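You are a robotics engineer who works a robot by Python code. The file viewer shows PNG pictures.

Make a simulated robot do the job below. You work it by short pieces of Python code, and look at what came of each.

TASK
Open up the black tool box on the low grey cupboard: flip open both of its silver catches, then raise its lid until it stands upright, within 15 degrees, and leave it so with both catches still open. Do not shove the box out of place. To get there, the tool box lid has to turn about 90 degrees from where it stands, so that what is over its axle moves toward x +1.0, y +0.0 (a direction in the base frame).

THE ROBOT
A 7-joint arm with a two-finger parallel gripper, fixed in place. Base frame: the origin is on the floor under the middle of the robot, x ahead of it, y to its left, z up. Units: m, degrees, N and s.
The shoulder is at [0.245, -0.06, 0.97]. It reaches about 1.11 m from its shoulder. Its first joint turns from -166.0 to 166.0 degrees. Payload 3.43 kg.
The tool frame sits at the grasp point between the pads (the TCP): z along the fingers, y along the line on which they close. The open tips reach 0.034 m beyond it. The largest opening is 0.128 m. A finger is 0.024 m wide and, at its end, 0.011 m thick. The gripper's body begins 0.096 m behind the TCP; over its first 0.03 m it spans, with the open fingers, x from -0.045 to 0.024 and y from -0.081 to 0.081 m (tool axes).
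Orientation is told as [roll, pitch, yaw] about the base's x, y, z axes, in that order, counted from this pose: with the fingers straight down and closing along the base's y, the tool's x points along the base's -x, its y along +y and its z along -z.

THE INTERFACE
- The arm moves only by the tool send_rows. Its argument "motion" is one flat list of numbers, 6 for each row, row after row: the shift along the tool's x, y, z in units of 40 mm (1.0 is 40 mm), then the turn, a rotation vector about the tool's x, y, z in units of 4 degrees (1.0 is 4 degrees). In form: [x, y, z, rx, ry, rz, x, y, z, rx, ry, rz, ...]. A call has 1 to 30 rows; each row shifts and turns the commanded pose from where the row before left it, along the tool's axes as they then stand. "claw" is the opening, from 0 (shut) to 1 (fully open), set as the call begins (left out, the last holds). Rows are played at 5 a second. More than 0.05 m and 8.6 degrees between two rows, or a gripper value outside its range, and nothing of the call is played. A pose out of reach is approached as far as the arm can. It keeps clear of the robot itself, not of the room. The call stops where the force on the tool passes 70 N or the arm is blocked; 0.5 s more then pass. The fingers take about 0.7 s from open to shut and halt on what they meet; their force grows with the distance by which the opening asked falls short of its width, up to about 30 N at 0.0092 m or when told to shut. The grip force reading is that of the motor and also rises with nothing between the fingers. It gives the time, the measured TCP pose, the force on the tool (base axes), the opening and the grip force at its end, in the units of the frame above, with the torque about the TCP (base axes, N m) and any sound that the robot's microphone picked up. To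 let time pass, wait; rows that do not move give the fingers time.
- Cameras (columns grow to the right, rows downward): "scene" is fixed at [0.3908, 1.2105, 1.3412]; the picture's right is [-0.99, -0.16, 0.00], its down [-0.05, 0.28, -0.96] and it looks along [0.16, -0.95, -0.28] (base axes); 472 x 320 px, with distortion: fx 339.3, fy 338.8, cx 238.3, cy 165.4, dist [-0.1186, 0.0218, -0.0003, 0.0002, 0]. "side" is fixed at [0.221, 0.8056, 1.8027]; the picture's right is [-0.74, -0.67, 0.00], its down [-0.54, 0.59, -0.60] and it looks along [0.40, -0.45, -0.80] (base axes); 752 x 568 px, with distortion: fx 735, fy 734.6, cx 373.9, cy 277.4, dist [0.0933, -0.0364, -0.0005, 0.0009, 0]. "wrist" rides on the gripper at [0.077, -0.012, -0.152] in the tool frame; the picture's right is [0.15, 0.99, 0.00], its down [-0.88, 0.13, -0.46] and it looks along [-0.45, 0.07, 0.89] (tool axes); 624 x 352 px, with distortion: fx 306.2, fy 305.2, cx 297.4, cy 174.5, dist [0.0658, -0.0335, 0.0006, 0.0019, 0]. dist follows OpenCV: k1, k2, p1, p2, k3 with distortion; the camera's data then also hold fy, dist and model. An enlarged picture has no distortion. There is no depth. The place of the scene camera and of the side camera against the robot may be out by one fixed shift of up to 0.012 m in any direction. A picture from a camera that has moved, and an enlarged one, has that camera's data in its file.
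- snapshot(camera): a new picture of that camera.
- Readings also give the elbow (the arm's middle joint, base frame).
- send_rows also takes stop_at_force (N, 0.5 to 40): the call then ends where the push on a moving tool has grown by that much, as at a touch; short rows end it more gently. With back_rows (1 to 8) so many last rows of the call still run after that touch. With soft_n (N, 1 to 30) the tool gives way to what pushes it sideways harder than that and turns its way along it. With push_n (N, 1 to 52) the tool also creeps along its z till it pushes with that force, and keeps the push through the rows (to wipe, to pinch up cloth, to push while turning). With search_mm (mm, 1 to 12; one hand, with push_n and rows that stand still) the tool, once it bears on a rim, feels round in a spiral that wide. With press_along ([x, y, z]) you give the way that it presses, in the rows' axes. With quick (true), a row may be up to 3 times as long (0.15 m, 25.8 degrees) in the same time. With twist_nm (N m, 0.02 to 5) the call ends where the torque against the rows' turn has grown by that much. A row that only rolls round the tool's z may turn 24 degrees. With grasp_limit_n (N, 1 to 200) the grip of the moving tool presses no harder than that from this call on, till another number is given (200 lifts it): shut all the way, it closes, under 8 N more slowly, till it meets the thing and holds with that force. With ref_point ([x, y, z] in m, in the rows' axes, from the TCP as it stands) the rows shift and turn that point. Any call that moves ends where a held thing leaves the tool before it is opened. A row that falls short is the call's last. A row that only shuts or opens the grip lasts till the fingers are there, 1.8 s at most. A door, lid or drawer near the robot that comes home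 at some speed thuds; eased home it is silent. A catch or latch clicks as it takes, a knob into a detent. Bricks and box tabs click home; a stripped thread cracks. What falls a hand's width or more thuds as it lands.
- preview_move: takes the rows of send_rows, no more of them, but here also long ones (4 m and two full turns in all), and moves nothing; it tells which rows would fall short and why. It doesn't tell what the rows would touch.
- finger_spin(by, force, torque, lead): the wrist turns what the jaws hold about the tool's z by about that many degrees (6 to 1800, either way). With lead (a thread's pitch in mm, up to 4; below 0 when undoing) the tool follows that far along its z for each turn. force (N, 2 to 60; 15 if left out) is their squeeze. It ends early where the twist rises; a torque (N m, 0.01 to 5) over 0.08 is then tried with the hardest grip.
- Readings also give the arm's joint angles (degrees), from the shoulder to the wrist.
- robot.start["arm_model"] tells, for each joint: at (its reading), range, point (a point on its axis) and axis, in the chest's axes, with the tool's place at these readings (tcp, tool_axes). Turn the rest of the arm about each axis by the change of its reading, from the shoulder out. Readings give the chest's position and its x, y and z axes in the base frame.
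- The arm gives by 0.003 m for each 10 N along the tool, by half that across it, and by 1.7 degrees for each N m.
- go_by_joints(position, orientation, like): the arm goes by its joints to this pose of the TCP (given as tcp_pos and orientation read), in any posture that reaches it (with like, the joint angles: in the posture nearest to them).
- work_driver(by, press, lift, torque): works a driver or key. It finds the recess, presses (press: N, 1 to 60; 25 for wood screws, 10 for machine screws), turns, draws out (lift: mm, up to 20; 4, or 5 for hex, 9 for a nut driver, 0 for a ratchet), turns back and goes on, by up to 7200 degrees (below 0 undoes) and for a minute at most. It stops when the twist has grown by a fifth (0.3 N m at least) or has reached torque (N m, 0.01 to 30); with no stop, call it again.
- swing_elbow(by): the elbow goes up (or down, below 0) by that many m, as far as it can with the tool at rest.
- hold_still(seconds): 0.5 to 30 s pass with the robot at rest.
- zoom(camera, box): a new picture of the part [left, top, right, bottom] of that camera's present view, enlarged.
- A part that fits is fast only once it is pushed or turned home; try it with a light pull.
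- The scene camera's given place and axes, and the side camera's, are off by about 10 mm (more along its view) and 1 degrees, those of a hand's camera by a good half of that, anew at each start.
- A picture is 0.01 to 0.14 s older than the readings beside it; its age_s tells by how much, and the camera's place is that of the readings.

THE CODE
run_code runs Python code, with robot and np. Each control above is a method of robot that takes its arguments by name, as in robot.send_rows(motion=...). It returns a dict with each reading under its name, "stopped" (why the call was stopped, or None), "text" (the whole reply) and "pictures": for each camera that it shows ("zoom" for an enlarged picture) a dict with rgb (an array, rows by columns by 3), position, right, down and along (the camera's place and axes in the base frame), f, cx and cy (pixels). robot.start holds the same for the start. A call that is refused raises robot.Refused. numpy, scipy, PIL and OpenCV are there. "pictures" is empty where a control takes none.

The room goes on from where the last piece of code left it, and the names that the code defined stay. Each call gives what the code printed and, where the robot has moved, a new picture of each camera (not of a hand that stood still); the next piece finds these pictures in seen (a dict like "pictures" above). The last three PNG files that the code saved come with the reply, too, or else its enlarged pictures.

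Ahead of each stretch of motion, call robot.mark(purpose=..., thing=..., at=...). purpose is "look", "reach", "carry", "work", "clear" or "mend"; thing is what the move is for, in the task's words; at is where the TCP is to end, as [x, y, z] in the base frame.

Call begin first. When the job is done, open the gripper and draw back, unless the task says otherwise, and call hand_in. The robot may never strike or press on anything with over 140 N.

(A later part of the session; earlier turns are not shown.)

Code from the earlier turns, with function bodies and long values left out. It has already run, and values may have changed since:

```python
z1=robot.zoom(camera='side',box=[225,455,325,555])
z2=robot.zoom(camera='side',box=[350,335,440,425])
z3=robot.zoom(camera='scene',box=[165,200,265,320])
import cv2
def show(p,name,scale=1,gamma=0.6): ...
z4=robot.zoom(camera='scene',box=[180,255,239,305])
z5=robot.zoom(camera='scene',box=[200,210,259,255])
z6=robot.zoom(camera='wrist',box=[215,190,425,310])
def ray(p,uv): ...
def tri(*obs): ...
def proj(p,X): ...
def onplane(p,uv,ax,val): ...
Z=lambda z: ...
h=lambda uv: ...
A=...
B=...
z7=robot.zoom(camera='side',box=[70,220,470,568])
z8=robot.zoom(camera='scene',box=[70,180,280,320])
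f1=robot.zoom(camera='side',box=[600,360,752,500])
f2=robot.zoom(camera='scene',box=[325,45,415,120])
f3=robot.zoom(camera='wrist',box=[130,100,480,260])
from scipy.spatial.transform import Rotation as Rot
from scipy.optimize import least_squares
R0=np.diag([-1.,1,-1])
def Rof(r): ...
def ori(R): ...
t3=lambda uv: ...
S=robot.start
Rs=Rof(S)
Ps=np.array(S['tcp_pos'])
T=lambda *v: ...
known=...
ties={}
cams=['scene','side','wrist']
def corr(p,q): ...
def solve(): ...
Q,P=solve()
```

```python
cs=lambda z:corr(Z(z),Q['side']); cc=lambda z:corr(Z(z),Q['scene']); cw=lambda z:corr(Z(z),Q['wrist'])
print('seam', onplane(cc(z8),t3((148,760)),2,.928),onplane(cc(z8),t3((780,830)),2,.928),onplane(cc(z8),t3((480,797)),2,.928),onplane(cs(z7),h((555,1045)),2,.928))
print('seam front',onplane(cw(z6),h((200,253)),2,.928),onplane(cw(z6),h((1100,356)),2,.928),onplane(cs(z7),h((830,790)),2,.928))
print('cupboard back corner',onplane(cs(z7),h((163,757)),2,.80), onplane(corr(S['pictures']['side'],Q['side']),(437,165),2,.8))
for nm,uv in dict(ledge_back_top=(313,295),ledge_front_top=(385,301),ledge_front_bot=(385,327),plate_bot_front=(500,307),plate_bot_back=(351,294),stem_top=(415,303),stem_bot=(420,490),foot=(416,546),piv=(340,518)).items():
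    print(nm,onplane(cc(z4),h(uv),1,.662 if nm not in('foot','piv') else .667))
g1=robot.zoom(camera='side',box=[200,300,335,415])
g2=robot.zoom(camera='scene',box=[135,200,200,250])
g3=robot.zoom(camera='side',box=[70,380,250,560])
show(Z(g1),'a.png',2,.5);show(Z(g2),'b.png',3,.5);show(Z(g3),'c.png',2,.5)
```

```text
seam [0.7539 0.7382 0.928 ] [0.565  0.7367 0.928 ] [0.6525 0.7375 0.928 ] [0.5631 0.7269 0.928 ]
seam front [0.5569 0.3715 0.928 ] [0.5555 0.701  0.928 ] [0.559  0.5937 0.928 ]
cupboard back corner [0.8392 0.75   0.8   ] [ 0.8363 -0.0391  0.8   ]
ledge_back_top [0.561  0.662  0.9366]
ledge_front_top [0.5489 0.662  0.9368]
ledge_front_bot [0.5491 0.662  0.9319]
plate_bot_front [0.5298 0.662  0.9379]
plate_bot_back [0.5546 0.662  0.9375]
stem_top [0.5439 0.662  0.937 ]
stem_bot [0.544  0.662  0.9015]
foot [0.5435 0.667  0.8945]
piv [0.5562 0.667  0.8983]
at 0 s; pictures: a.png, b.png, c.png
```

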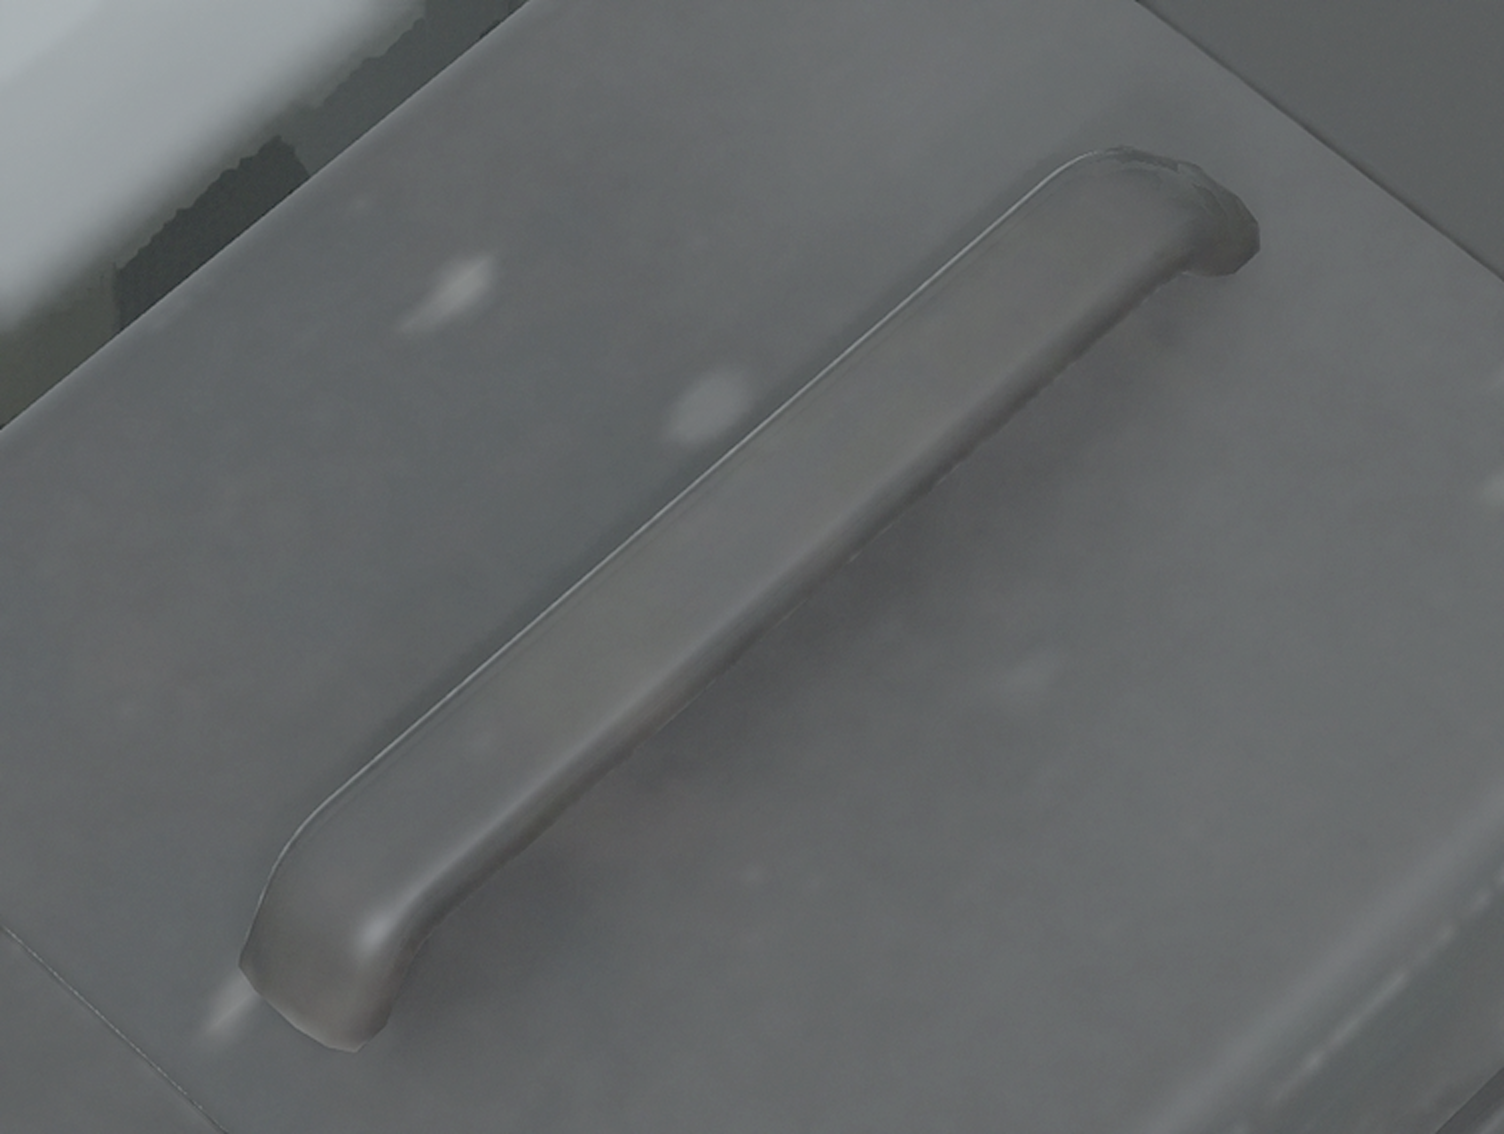

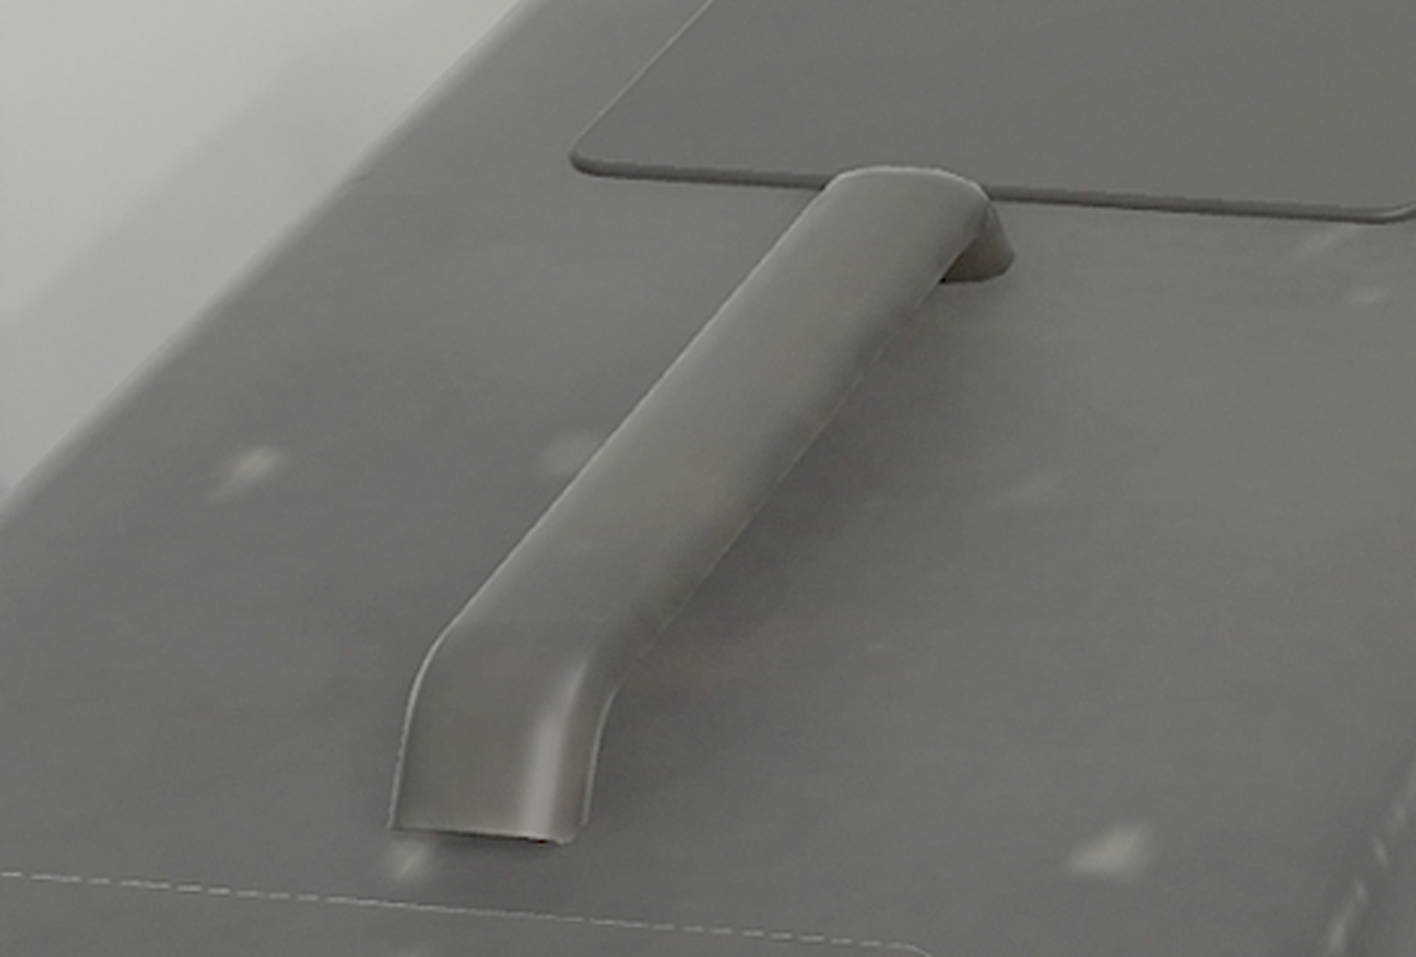

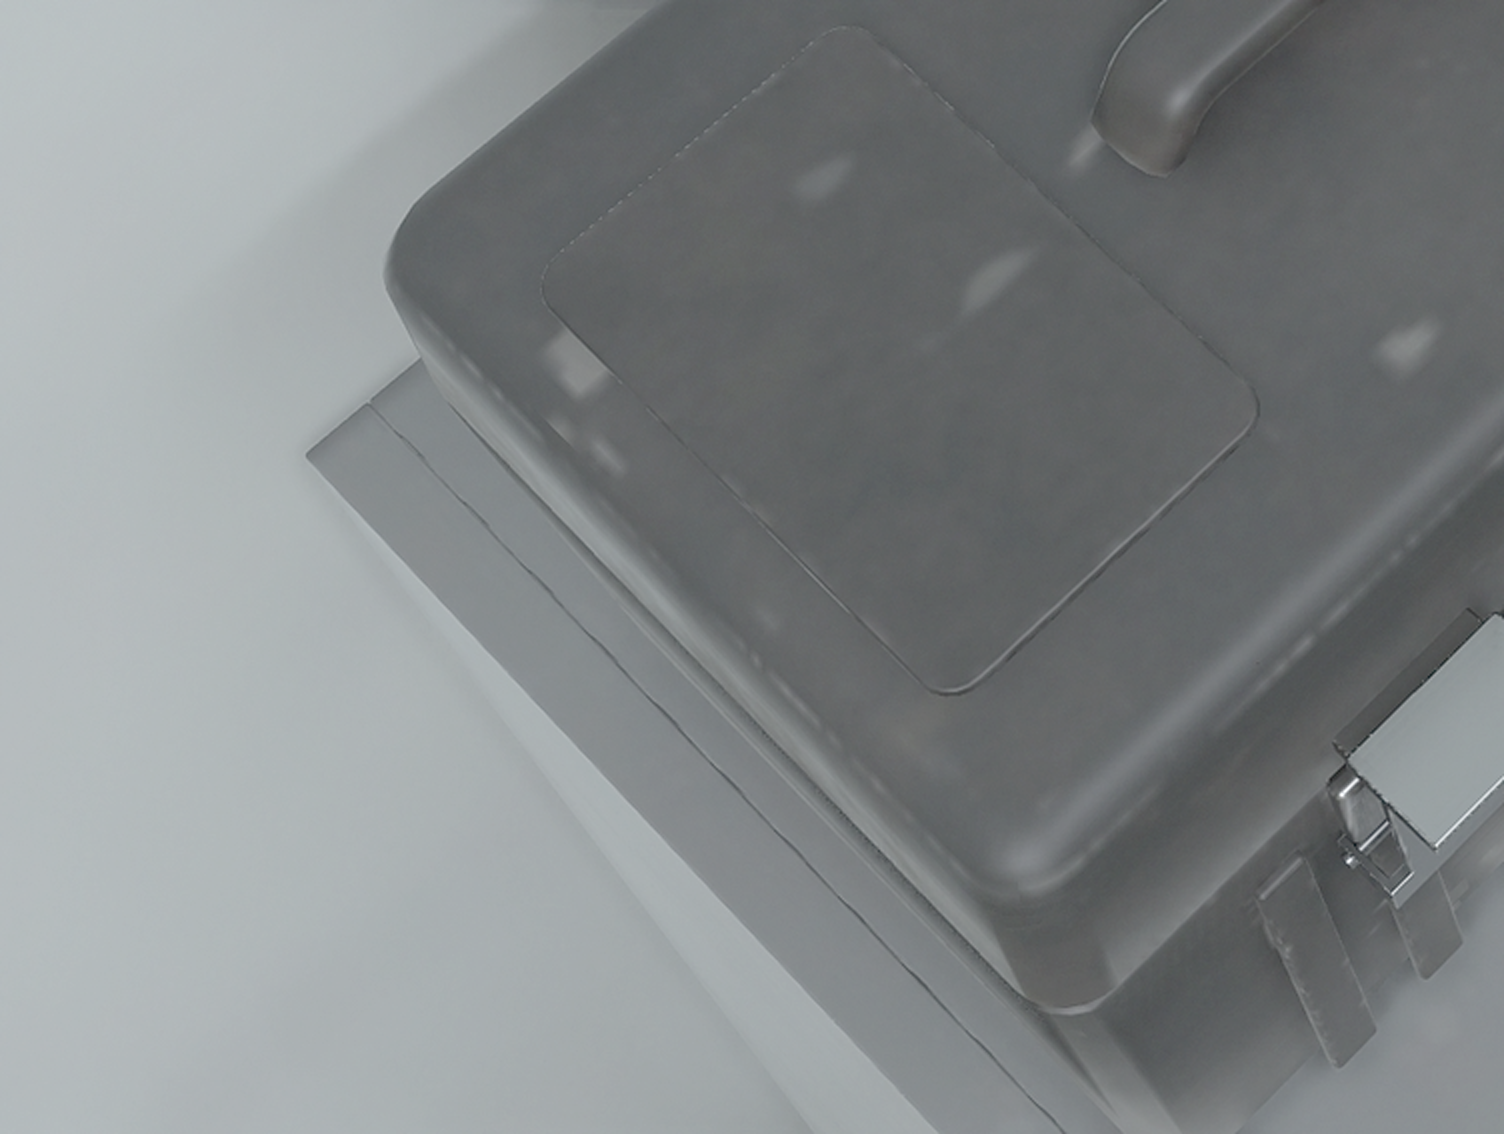

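```python
last=S
def Ra(a): return Rot.from_euler('y',-a,degrees=True).as_matrix()@R0   # a: fingers tilted from straight down toward +x
def rows_from(p,R,poses):
    out=[]
    for p2,R2 in poses:
        out+=list(R.T@(p2-p)/.04)+list(Rot.from_matrix(R.T@R2).as_rotvec(degrees=True)/4)
        p,R=p2,R2
    return [float(v) for v in out]
def cur(): return np.array(last['tcp_pos']),Rof(last)
LC=np.array([.012,0,.034])
def at(pt,a,off=LC): R=Ra(a);return np.array(pt)-R@off,R
def rot2(v,th):  # lid opening: what is over the axle goes to +x
    return Rot.from_euler('y',th,degrees=True).apply(v)
H=np.array([.762,.6427,.9225])
TIP=np.array([0,0,.028])
K0=np.array([.5535,.6427,.9343])
plan=[at((.534,.42,.956),45),at((.534,.42,.941),45),at((.509,.42,.905),60),at((.52,.5,.965),50),at((.534,.6427,.941),45),at((.509,.6427,.905),60),at(K0,70,TIP)]
plan+=[at(H+rot2(K0-H,t),70-t*50/90,TIP) for t in (20,40,60,75,90)]
r=robot.preview_move(motion=rows_from(*cur(),plan));print(r['text'])
print(Ra(45))
```

```text
would fall short: row 1, 2, 3, 4, 5, 6, 7, 8, 9, 10, 11, 12 (row 1: the arm would meet the robot's body; short by 0.275 m and 29.0 degrees; no clear posture reaches the last pose from here; it does with the tool turned by [20.0, -21.0, 7.0] degrees about the base axes)
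[[-0.7071  0.      0.7071]
 [ 0.      1.      0.    ]
 [-0.7071  0.     -0.7071]]
at 0 s; pictures: scene, wrist, side
```

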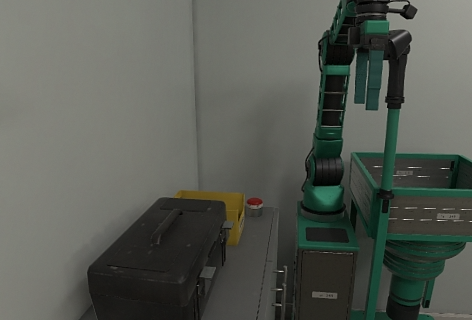

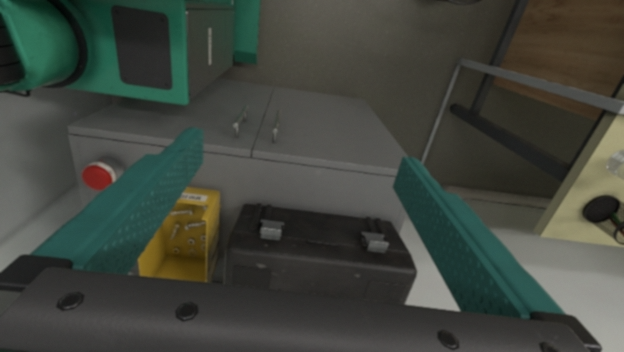

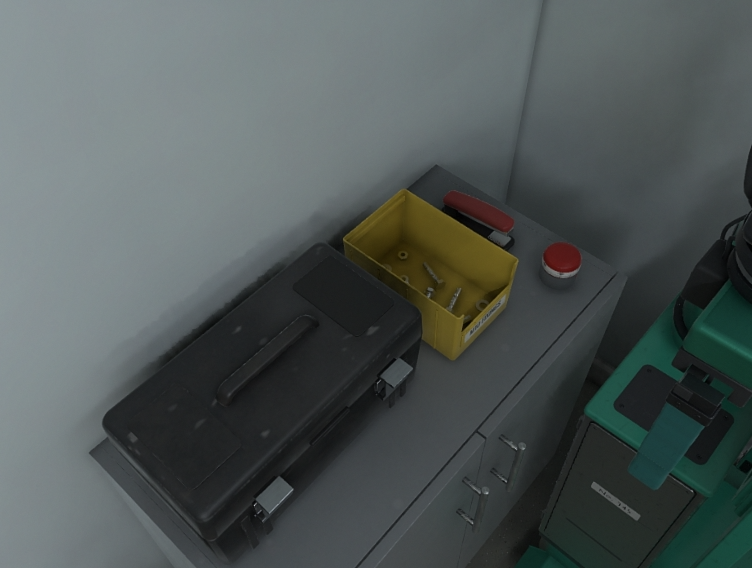

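```python
M=S['arm_model'];CP=np.array(S['chest position']);CA=np.array(S['chest axes']).T
q0=np.array(M['at']);rng=np.array(M['range'])
print(CP+CA@np.array(M['tcp']), CP+CA.T@np.array(M['tcp']))
for a in (0,10,20,30,40):
    for y in (.42,.6427):
        r=robot.preview_move(motion=rows_from(*cur(),[at((.534,y,.945),a)]));print(a,y,r['text'])
print(r.keys())
```

```text
[0.2103 0.4315 1.2976] [0.2013 0.4315 1.2962]
0 0.42 every row is in reach
0 0.6427 every row is in reach
10 0.42 every row is in reach
10 0.6427 every row is in reach
20 0.42 every row is in reach
20 0.6427 every row is in reach
30 0.42 would fall short: row 1 (row 1: the arm would meet the robot's body; short by 0.237 m and 16.0 degrees; another posture of the arm reaches the last pose)
30 0.6427 would fall short: row 1 (row 1: the arm would meet the robot's body; short by 0.252 m and 16.0 degrees; another posture of the arm reaches the last pose)
40 0.42 would fall short: row 1 (row 1: the arm would meet the robot's body; short by 0.272 m and 25.0 degrees; another posture of the arm reaches the last pose)
40 0.6427 would fall short: row 1 (row 1: the arm would meet the robot's body; short by 0.287 m and 24.0 degrees; another posture of the arm reaches the last pose)
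dict_keys(['stopped', 'text', 'would fall short', 'pictures'])
at 0 s; pictures: scene, wrist, side
```

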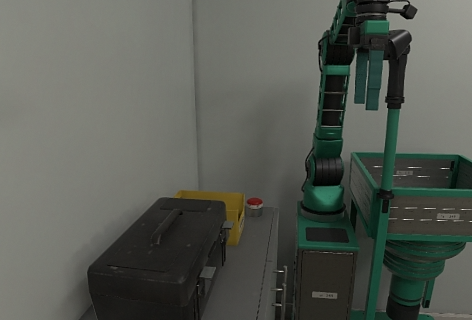

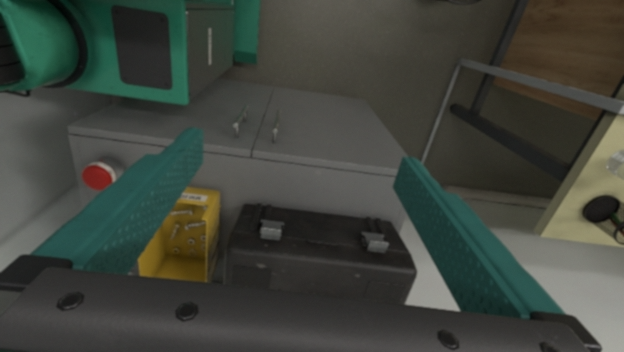

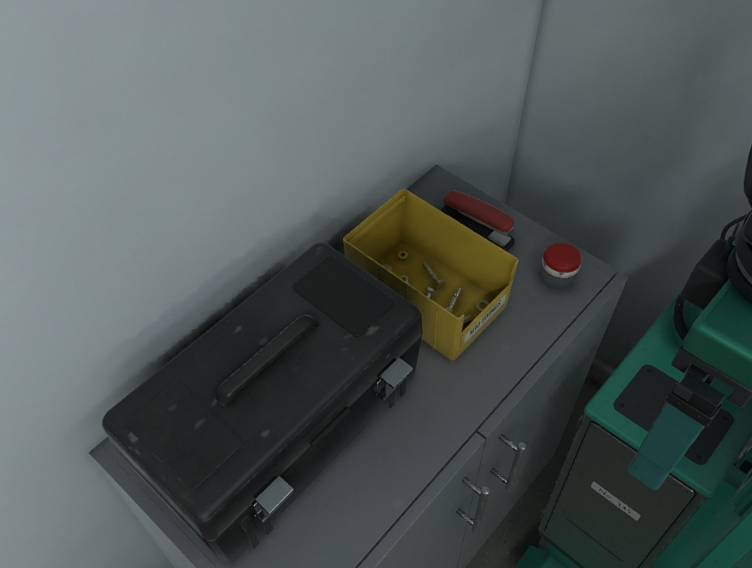

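```python
def approach(pt,a,n=16,pw=2):
    p0,R_=cur();p1,R1=at(pt,a);out=[]
    for i in range(1,n+1):
        s=i/n
        p=p0+(p1-p0)*np.array([1-(1-s)**1.6,s,s**1.3])
        out.append((p,Ra(a*s**pw)))
    return out
for a in (30,45,60,75,90):
    for y in (.42,.5315,.6427):
        r=robot.preview_move(motion=rows_from(*cur(),approach((.534,y,.945),a)));print(a,y,r['text'])
```

```text
30 0.42 every row is in reach
30 0.5315 every row is in reach
30 0.6427 every row is in reach
45 0.42 every row is in reach
45 0.5315 would fall short: row 15 (row 15: the arm would meet the robot's body; short by 0.018 m and 3.0 degrees; another posture of the arm reaches the last pose)
45 0.6427 would fall short: row 15, 16 (row 15: the arm would meet the robot's body; short by 0.018 m and 3.0 degrees; another posture of the arm reaches the last pose)
60 0.42 would fall short: row 16 (row 16: the arm would meet the robot's body; short by 0.026 m and 7.0 degrees; another posture of the arm reaches the last pose)
60 0.5315 would fall short: row 9, 10, 11, 12, 13, 14, 15, 16 (row 9: the arm would meet the robot's body; short by 0.007 m and 1.0 degrees; another posture of the arm reaches the last pose)
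60 0.6427 would fall short: row 12, 13, 14, 15, 16 (row 12: the arm would meet the robot's body; short by 0.02 m and 4.0 degrees; another posture of the arm reaches the last pose)
75 0.42 would fall short: row 8, 9, 10, 11, 12, 13, 14, 15, 16 (row 8: the arm would meet the robot's body; short by 0.003 m and 1.0 degrees; no clear posture reaches the last pose from here; it does with the tool turned by [-4.0, 0.0, -14.0] degrees about the base axes)
75 0.5315 would fall short: row 8, 9, 10, 11, 12, 13, 14, 15, 16 (row 8: the arm would meet the robot's body; short by 0.012 m and 2.0 degrees; another posture of the arm reaches the last pose)
75 0.6427 would fall short: row 9, 10, 11, 12, 13, 14, 15, 16 (row 9: the arm would meet the robot's body; short by 0.004 m and 1.0 degrees; another posture of the arm reaches the last pose)
90 0.42 would fall short: row 8, 9, 10, 11, 12, 13, 14, 15, 16 (row 8: the arm would meet the robot's body; short by 0.023 m and 4.0 degrees; no clear posture reaches the last pose from here; it does with the tool turned by [0.0, 21.0, -21.0] degrees about the base axes)
90 0.5315 would fall short: row 7, 8, 9, 10, 11, 12, 13, 14, 15, 16 (row 7: the arm would meet the robot's body; short by 0.004 m and 1.0 degrees; no clear posture reaches the last pose from here; it does with the tool turned by [0.0, 11.0, -11.0] degrees about the base axes)
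90 0.6427 would fall short: row 8, 9, 10, 11, 12, 13, 14, 15, 16 (row 8: the arm would meet the robot's body; short by 0.02 m and 4.0 degrees; no clear posture reaches the last pose from here; it does with the tool turned by [0.0, 11.0, -11.0] degrees about the base axes)
at 0 s; pictures: scene, wrist, side
```

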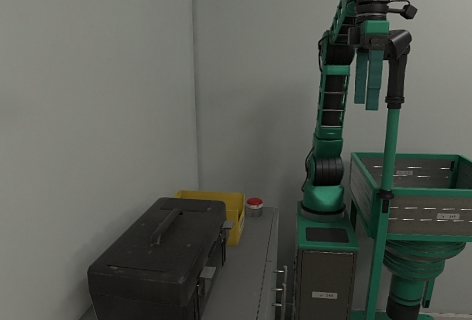

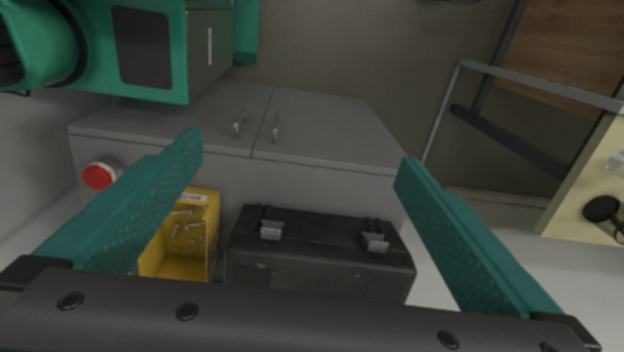

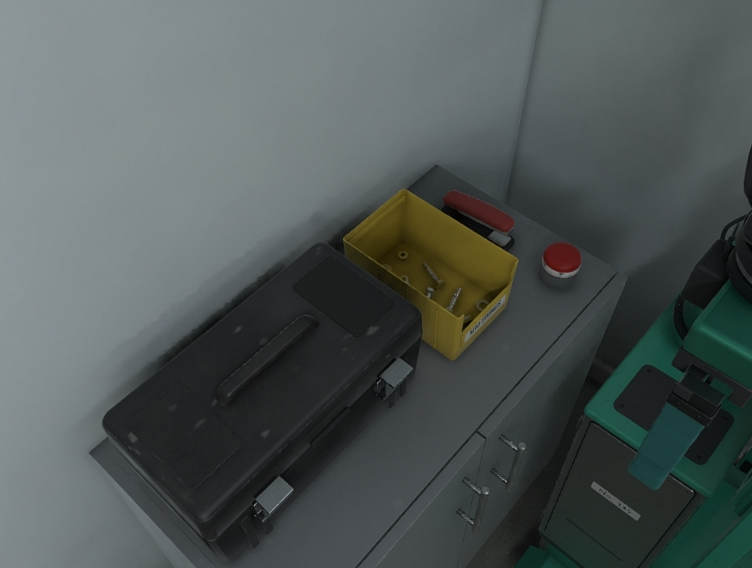

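```python
UC=np.array([-.012,0,.034])
yA,yB=.6427,.4203
PIV=np.array([.5557,0,.899])
def arcpt(y,phi,x0=.536,z0=.9413):
    return PIV+np.array([0,y,0])+rot2(np.array([x0-PIV[0],0,z0-PIV[2]]),-phi)
GP=np.array([-.007,0,.030])
for first,second in ((yA,yB),(yB,yA)):
  for a0 in (35,45,55):
    plan=[at((.536,first,.96),0,UC)]+[at(arcpt(first,p),0,UC) for p in (0,40,80)]+[at((.50,first,.95),0,UC),at((.536,second,.955),0,UC)]+[at(arcpt(second,p),0,UC) for p in (0,40,80)]
    H=np.array([.762,second,.9225]);K0=np.array([.553,second,.9343])
    plan+=[at((.50,second,.93),a0/2,UC),at(K0,a0,GP)]+[at(H+rot2(K0-H,t),a0-t*(a0-10)/90,GP) for t in (15,30,45,60,75,90)]
    r=robot.preview_move(motion=rows_from(*cur(),plan));print(first,a0,r['text'])
w1=robot.zoom(camera='scene',box=[290,0,450,120])
w2=robot.zoom(camera='side',box=[400,120,560,240])
show(Z(w1),'a.png',2);show(Z(w2),'b.png',1)
```

```text
0.6427 35 every row is in reach
0.6427 45 every row is in reach
0.6427 55 every row is in reach
0.4203 35 would fall short: row 15, 16, 17 (row 15: the arm is stretched; short by 0.014 m and 1.0 degrees; no clear posture reaches the last pose from here)
0.4203 45 would fall short: row 15, 16, 17 (row 15: the arm is stretched; short by 0.003 m and 0.0 degrees; no clear posture reaches the last pose from here)
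0.4203 55 would fall short: row 16, 17 (row 16: the arm is stretched; short by 0.049 m and 6.0 degrees; no clear posture reaches the last pose from here)
at 0 s; pictures: scene, wrist, side, a.png, b.png
```

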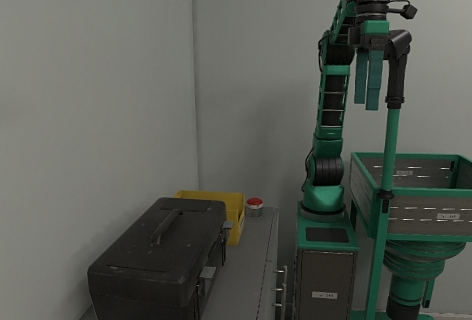

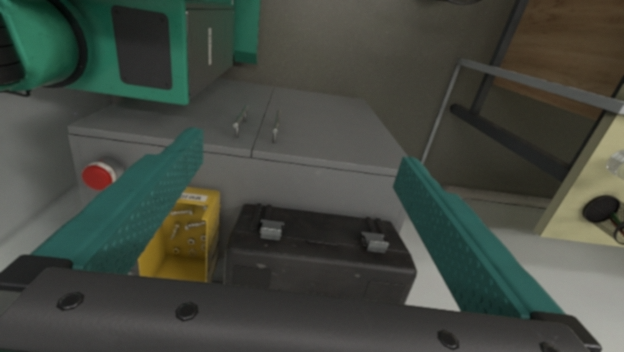

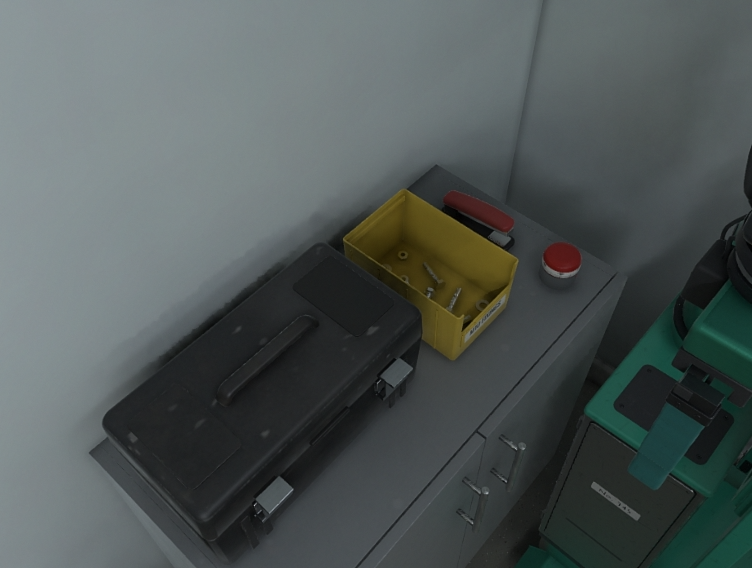

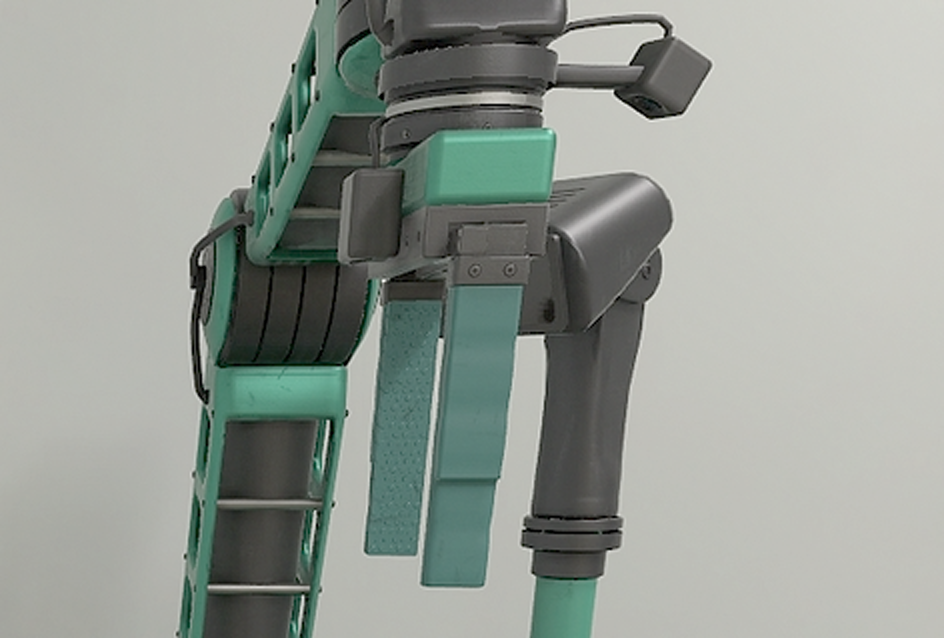

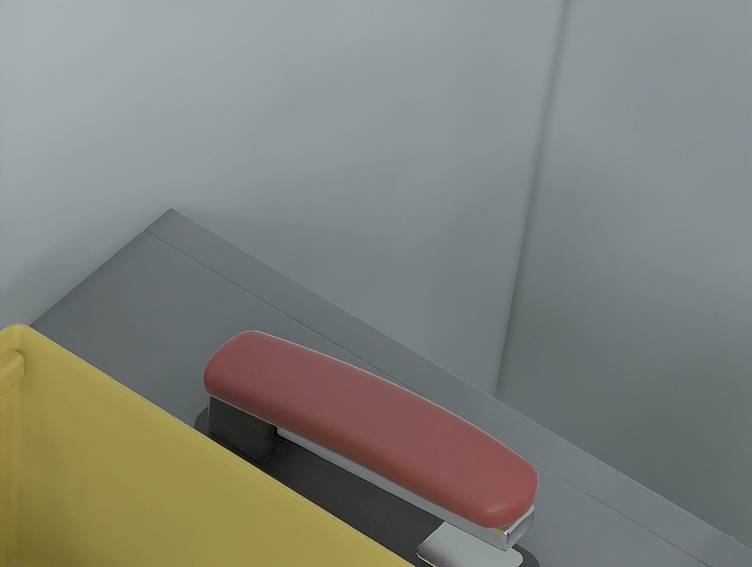

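```python
log=[]
def go(poses,**kw):
    global last
    r=robot.send_rows(motion=rows_from(*cur(),poses),**kw);last=r;log.append(r);print(r['text']);return r
def bez(pts,s):
    pts=[np.array(p,float) for p in pts]
    while len(pts)>1: pts=[a+(b-a)*s for a,b in zip(pts,pts[1:])]
    return pts[0]
ease=lambda s:.5*s+.5*(3*s*s-2*s**3)
p0,_=cur();p1,R1=at((.536,yA,.962),0,UC)
n=16
path=[(bez([p0,p1+[-.02,-.01,.11],p1],ease(i/n)),R1) for i in range(1,n+1)]
robot.mark(purpose='reach',thing='left silver catch of the tool box',at=[.524,yA,.975])
r=go(path,claw=0)
a1=robot.zoom(camera='scene',box=[180,250,245,305])
a2=robot.zoom(camera='side',box=[225,440,345,550])
a3=robot.zoom(camera='wrist',box=[215,110,395,230])
show(Z(a1),'a.png',2);show(Z(a2),'b.png',1);show(Z(a3),'c.png',2)
```

```text
time: 4.4
tcp_pos: [0.5215, 0.6408, 0.9976]
orientation: [-0.1, 0.1, 0.1]
contact_force: [1.1, 0.5, -0.6]
moment: [0.05, -0.01, -0.04]
finger_gap: 0.0
grip_force: 23.5
joint angles: [-70.2, 43.4, -0.5, 54.8, 2.3, 81.7, 67.4]
elbow: [0.3648, 0.2651, 1.2732]
joints allow a turn about the tool's z of: [180.0, -310.0]
chest position: [0.2581, -0.0015, 0.9663]
chest axes: [[0.9999, 0.0, -0.0137], [0.0, 1.0, -0.0001], [0.0137, 0.0001, 0.9999]]
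at 4 s; pictures: scene, wrist, side, a.png, b.png, c.png
```

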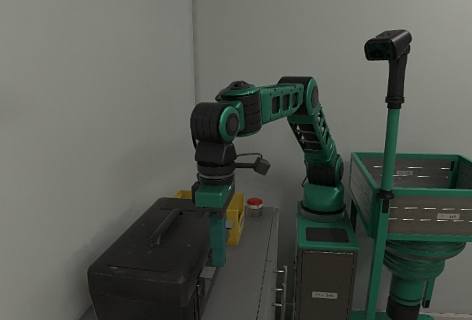

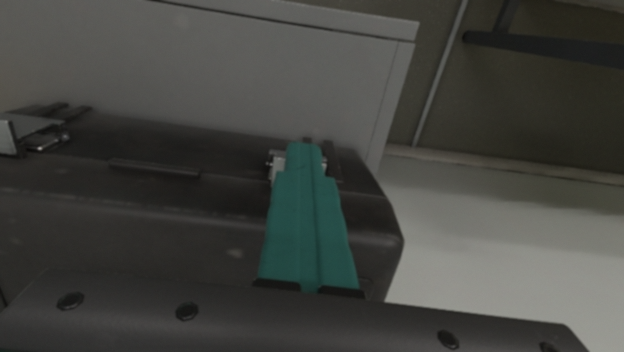

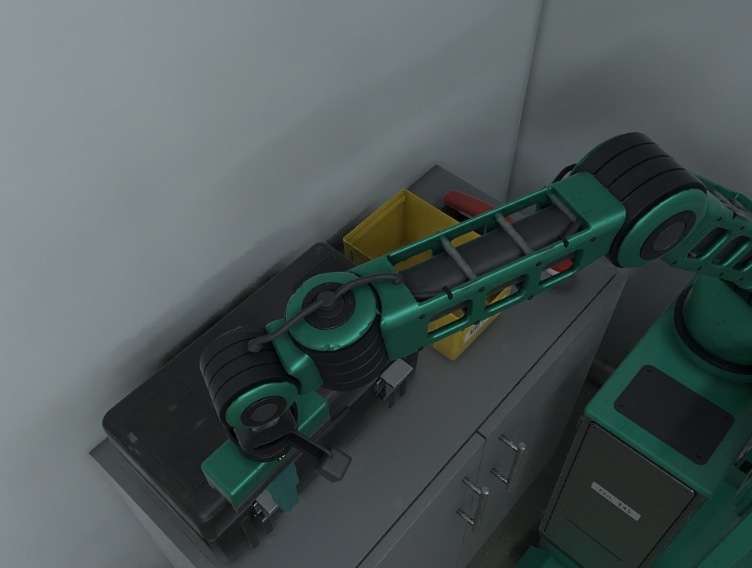

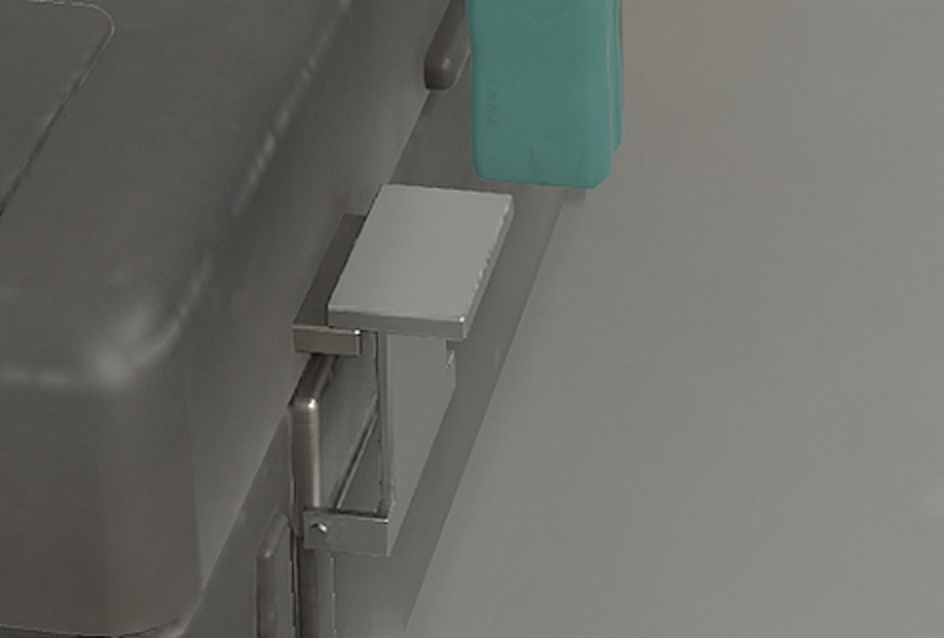

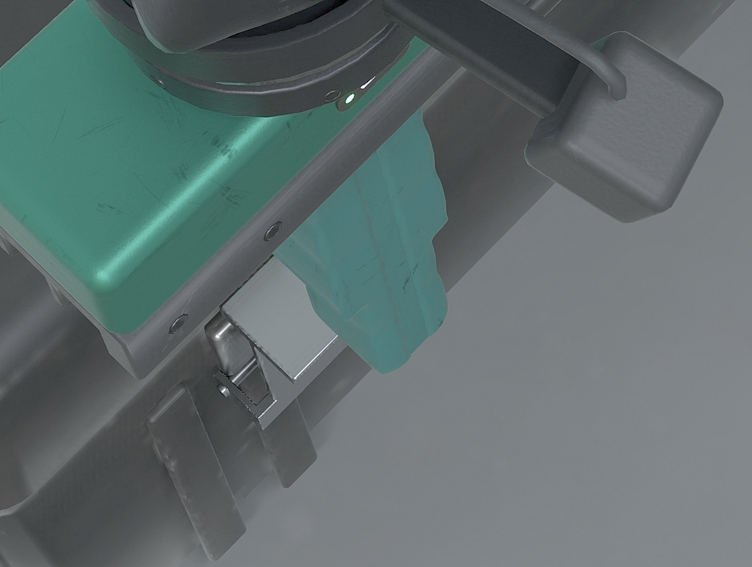

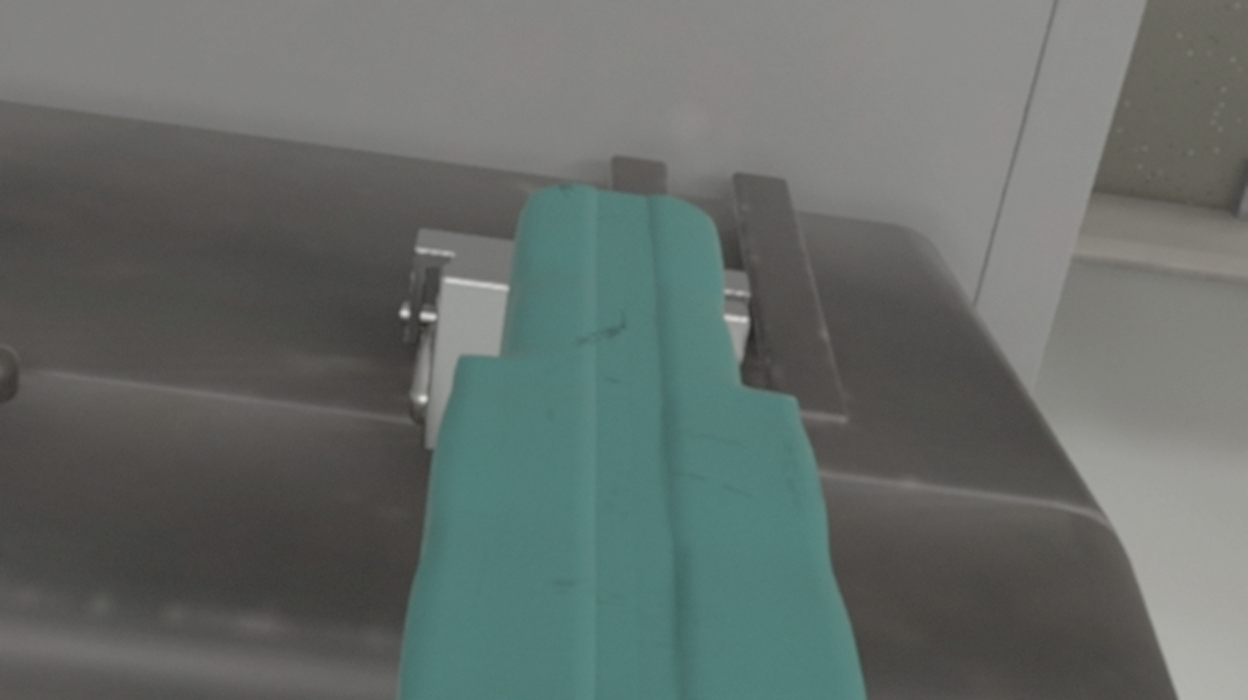

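```python
p_,R_=cur();T2=lambda *v:p_+R_@np.array(v)
new=[('scene',Z(a1),h((473,179)),T2(-.012,.011,.034)),('scene',Z(a1),h((603,188)),T2(.012,.011,.034)),
('wrist',Z(a3),h((624,192)),T2(.012,0,.034)),('side',Z(a2),(419,349),T2(.012,0,.034))]
for c,p,uv,X in new: print(c,np.array(uv),proj(corr(p,Q[c]),X),p['f'])
print(proj(cw(a3),P['A2'])*2,proj(cw(a3),P['A3'])*2,proj(cw(a3),P['A1'])*2)
known+=new
ties['A2'].append(('wrist',Z(a3),h((443,280))));ties['A3'].append(('wrist',Z(a3),h((749,318))));ties['A1'].append(('wrist',Z(a3),h((426,448))))
Q,P=solve()
a4=robot.zoom(camera='wrist',box=[0,85,125,180]);show(Z(a4),'a.png',2)
```

```text
scene [236.25  89.25] [227.0428  87.6159] 1865.8
scene [301.25  93.75] [293.0721  93.745 ] 1865.8
wrist [311.75  95.75] [314.695   95.8649] 892.6
side [419 349] [415.7295 333.5492] 3857.0
[460.8214 258.192 ] [769.0363 300.6327] [441.0037 434.3099]
cost 14.519859783876683 92 sd [0.0007 0.0007 0.001 ]
scene [-0.0009  0.0032 -0.0103] [0.1226 0.3396 0.1395]
side [ 0.0003 -0.0048  0.0029] [ 0.5021 -0.5427  0.6181]
wrist [-0.0023 -0.007   0.001 ] [ 0.0268 -0.6312  0.207 ]
A0 [0.5581 0.6601 0.94  ]
A1 [0.558  0.6214 0.9406]
A2 [0.5328 0.6212 0.9408]
A3 [0.5332 0.6603 0.9399]
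B0 [0.5578 0.4368 0.9399]
B1 [0.5576 0.3979 0.9407]
B2 [0.5322 0.3984 0.941 ]
B3 [0.5326 0.4368 0.9399]
pivA [0.5593 0.6666 0.8979]
pivB [0.5583 0.4434 0.8981]
h1 [0.3897 0.3961 0.7526]
h2 [0.389  0.3035 0.7537]
gap [0.4445 0.3503 0.7969]
bin [0.5408 0.2748 0.9233]
s1 [0.5962 0.6026 0.9761]
s2 [0.5983 0.406  0.9765]
s3 [0.736  0.5244 0.9757]
s4 [0.6657 0.6466 0.9781]
s5 [0.7079 0.6549 0.9775]
s6 [0.7131 0.7116 0.9756]
lipA [0.5614 0.5626 0.9295]
lipB [0.5615 0.495  0.93  ]
at 4 s; pictures: a.png
```

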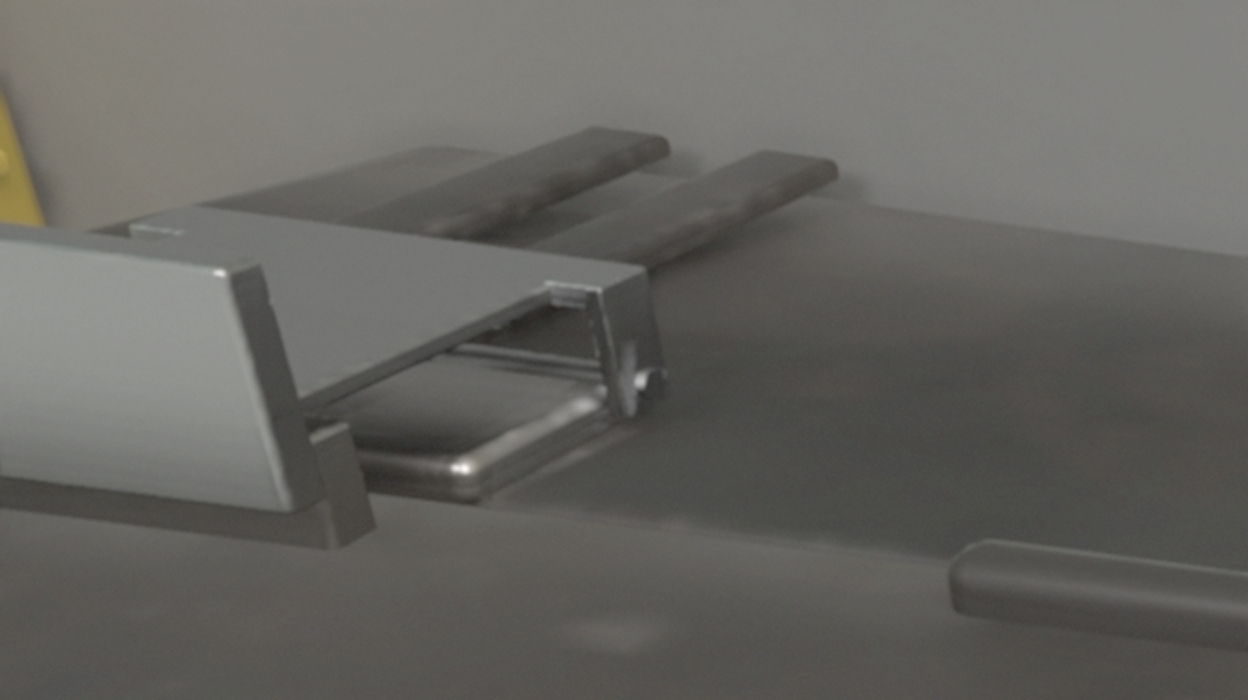

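```python
ties['B3'].append(('wrist',Z(a4),h((222,272))));ties['B0'].append(('wrist',Z(a4),h((289,512))))
import io,contextlib
with contextlib.redirect_stdout(io.StringIO()): Q,P=solve()
print(P['A3'],P['B3'],P['B2'],P['pivA'],P['pivB'])
yA=.6407
robot.mark(purpose='work',thing='left silver catch of the tool box',at=[.50,yA,.93])
r=go([at((.5385,yA,.953),0,UC),at((.5395,yA,.945),0,UC),at((.5395,yA,.942),0,UC),at((.5395,yA,.940),0,UC),at((.5395,yA,.9385),0,UC),at((.5395,yA,.937),0,UC)],stop_at_force=4)
a1=robot.zoom(camera='scene',box=[180,250,245,305]);show(Z(a1),'a.png',2)
```

```text
[0.5332 0.6603 0.9399] [0.5329 0.4367 0.9398] [0.5323 0.3984 0.941 ] [0.5593 0.6666 0.8979] [0.5584 0.4433 0.898 ]
time: 6.2
tcp_pos: [0.5287, 0.6423, 0.9778]
orientation: [-0.1, 0.1, 0.1]
contact_force: [0.3, -0.6, -1.0]
moment: [-0.02, 0.0, 0.01]
finger_gap: 0.0
grip_force: 23.6
joint angles: [-69.6, 44.1, -0.4, 56.2, 2.4, 79.5, 66.9]
elbow: [0.3691, 0.2641, 1.267]
joints allow a turn about the tool's z of: [180.0, -320.0]
chest position: [0.2582, -0.0015, 0.9663]
chest axes: [[0.9999, 0.0, -0.0137], [0.0, 1.0, -0.0001], [0.0137, 0.0001, 0.9999]]
stopped in row 5: the force on the tool changed by as much as was asked; the commanded pose now lies on the row's line, as far along as the tool got
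at 6 s; pictures: scene, wrist, side, a.png
```

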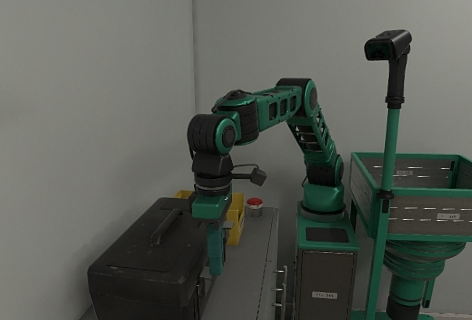

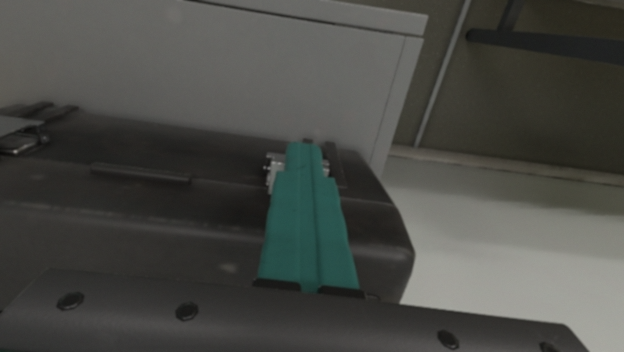

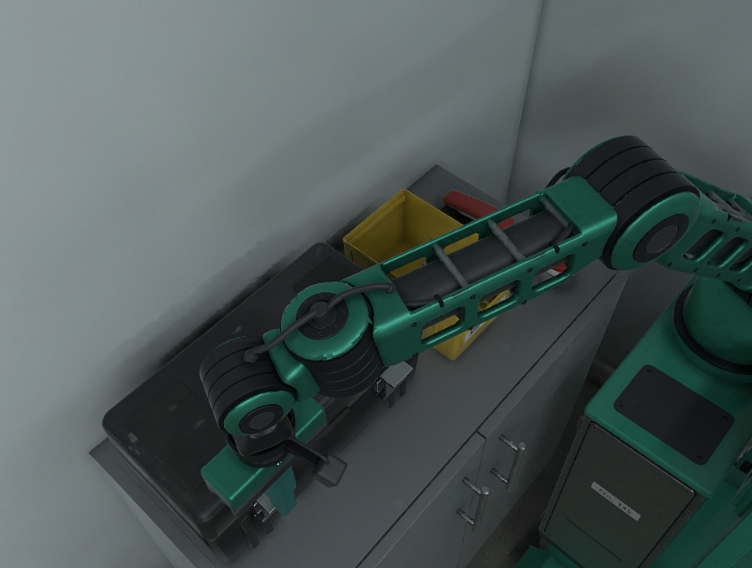

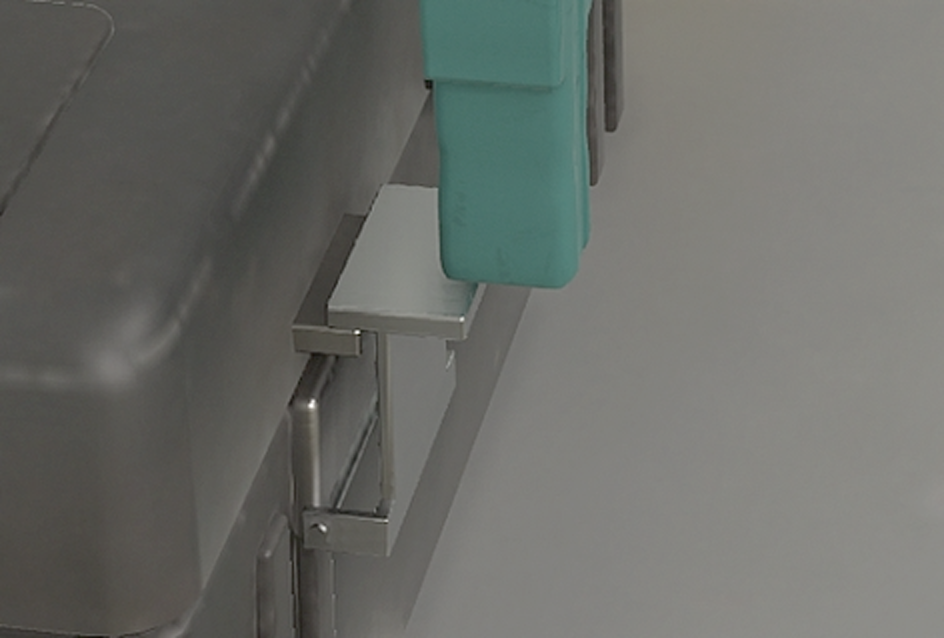

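```python
cmd=(np.array([.530,.6426,.9778]),Ra(0))
def go(poses,**kw):
    global last,cmd
    r=robot.send_rows(motion=rows_from(*cmd,poses),**kw);last=r;log.append(r);print(r['text'])
    cmd=poses[-1] if not r['stopped'] else cur()
    return r
PIV=np.array([.5593,0,.899])
path=[at((.541,.642,.9405),0,UC)]+[at(arcpt(.642,p,.5405,.9395),0,UC) for p in (4,9,15,21,27,33)]
r=go(path,stop_at_force=25)
a1=robot.zoom(camera='scene',box=[180,255,245,310]);show(Z(a1),'a.png',2)
```

```text
time: 8.1
tcp_pos: [0.5067, 0.6415, 0.9569]
orientation: [0.1, -0.1, -0.1]
contact_force: [-1.4, 0.5, 0.7]
moment: [-0.01, 0.04, -0.01]
finger_gap: 0.0
grip_force: 23.2
joint angles: [-71.0, 43.0, 0.2, 61.3, 3.5, 75.3, 67.8]
elbow: [0.3568, 0.2642, 1.2741]
joints allow a turn about the tool's z of: [180.0, -320.0]
chest position: [0.2581, -0.0015, 0.9663]
chest axes: [[0.9999, 0.0, -0.0136], [0.0, 1.0, 0.0], [0.0136, 0.0, 0.9999]]
at 8 s; pictures: scene, wrist, side, a.png
```

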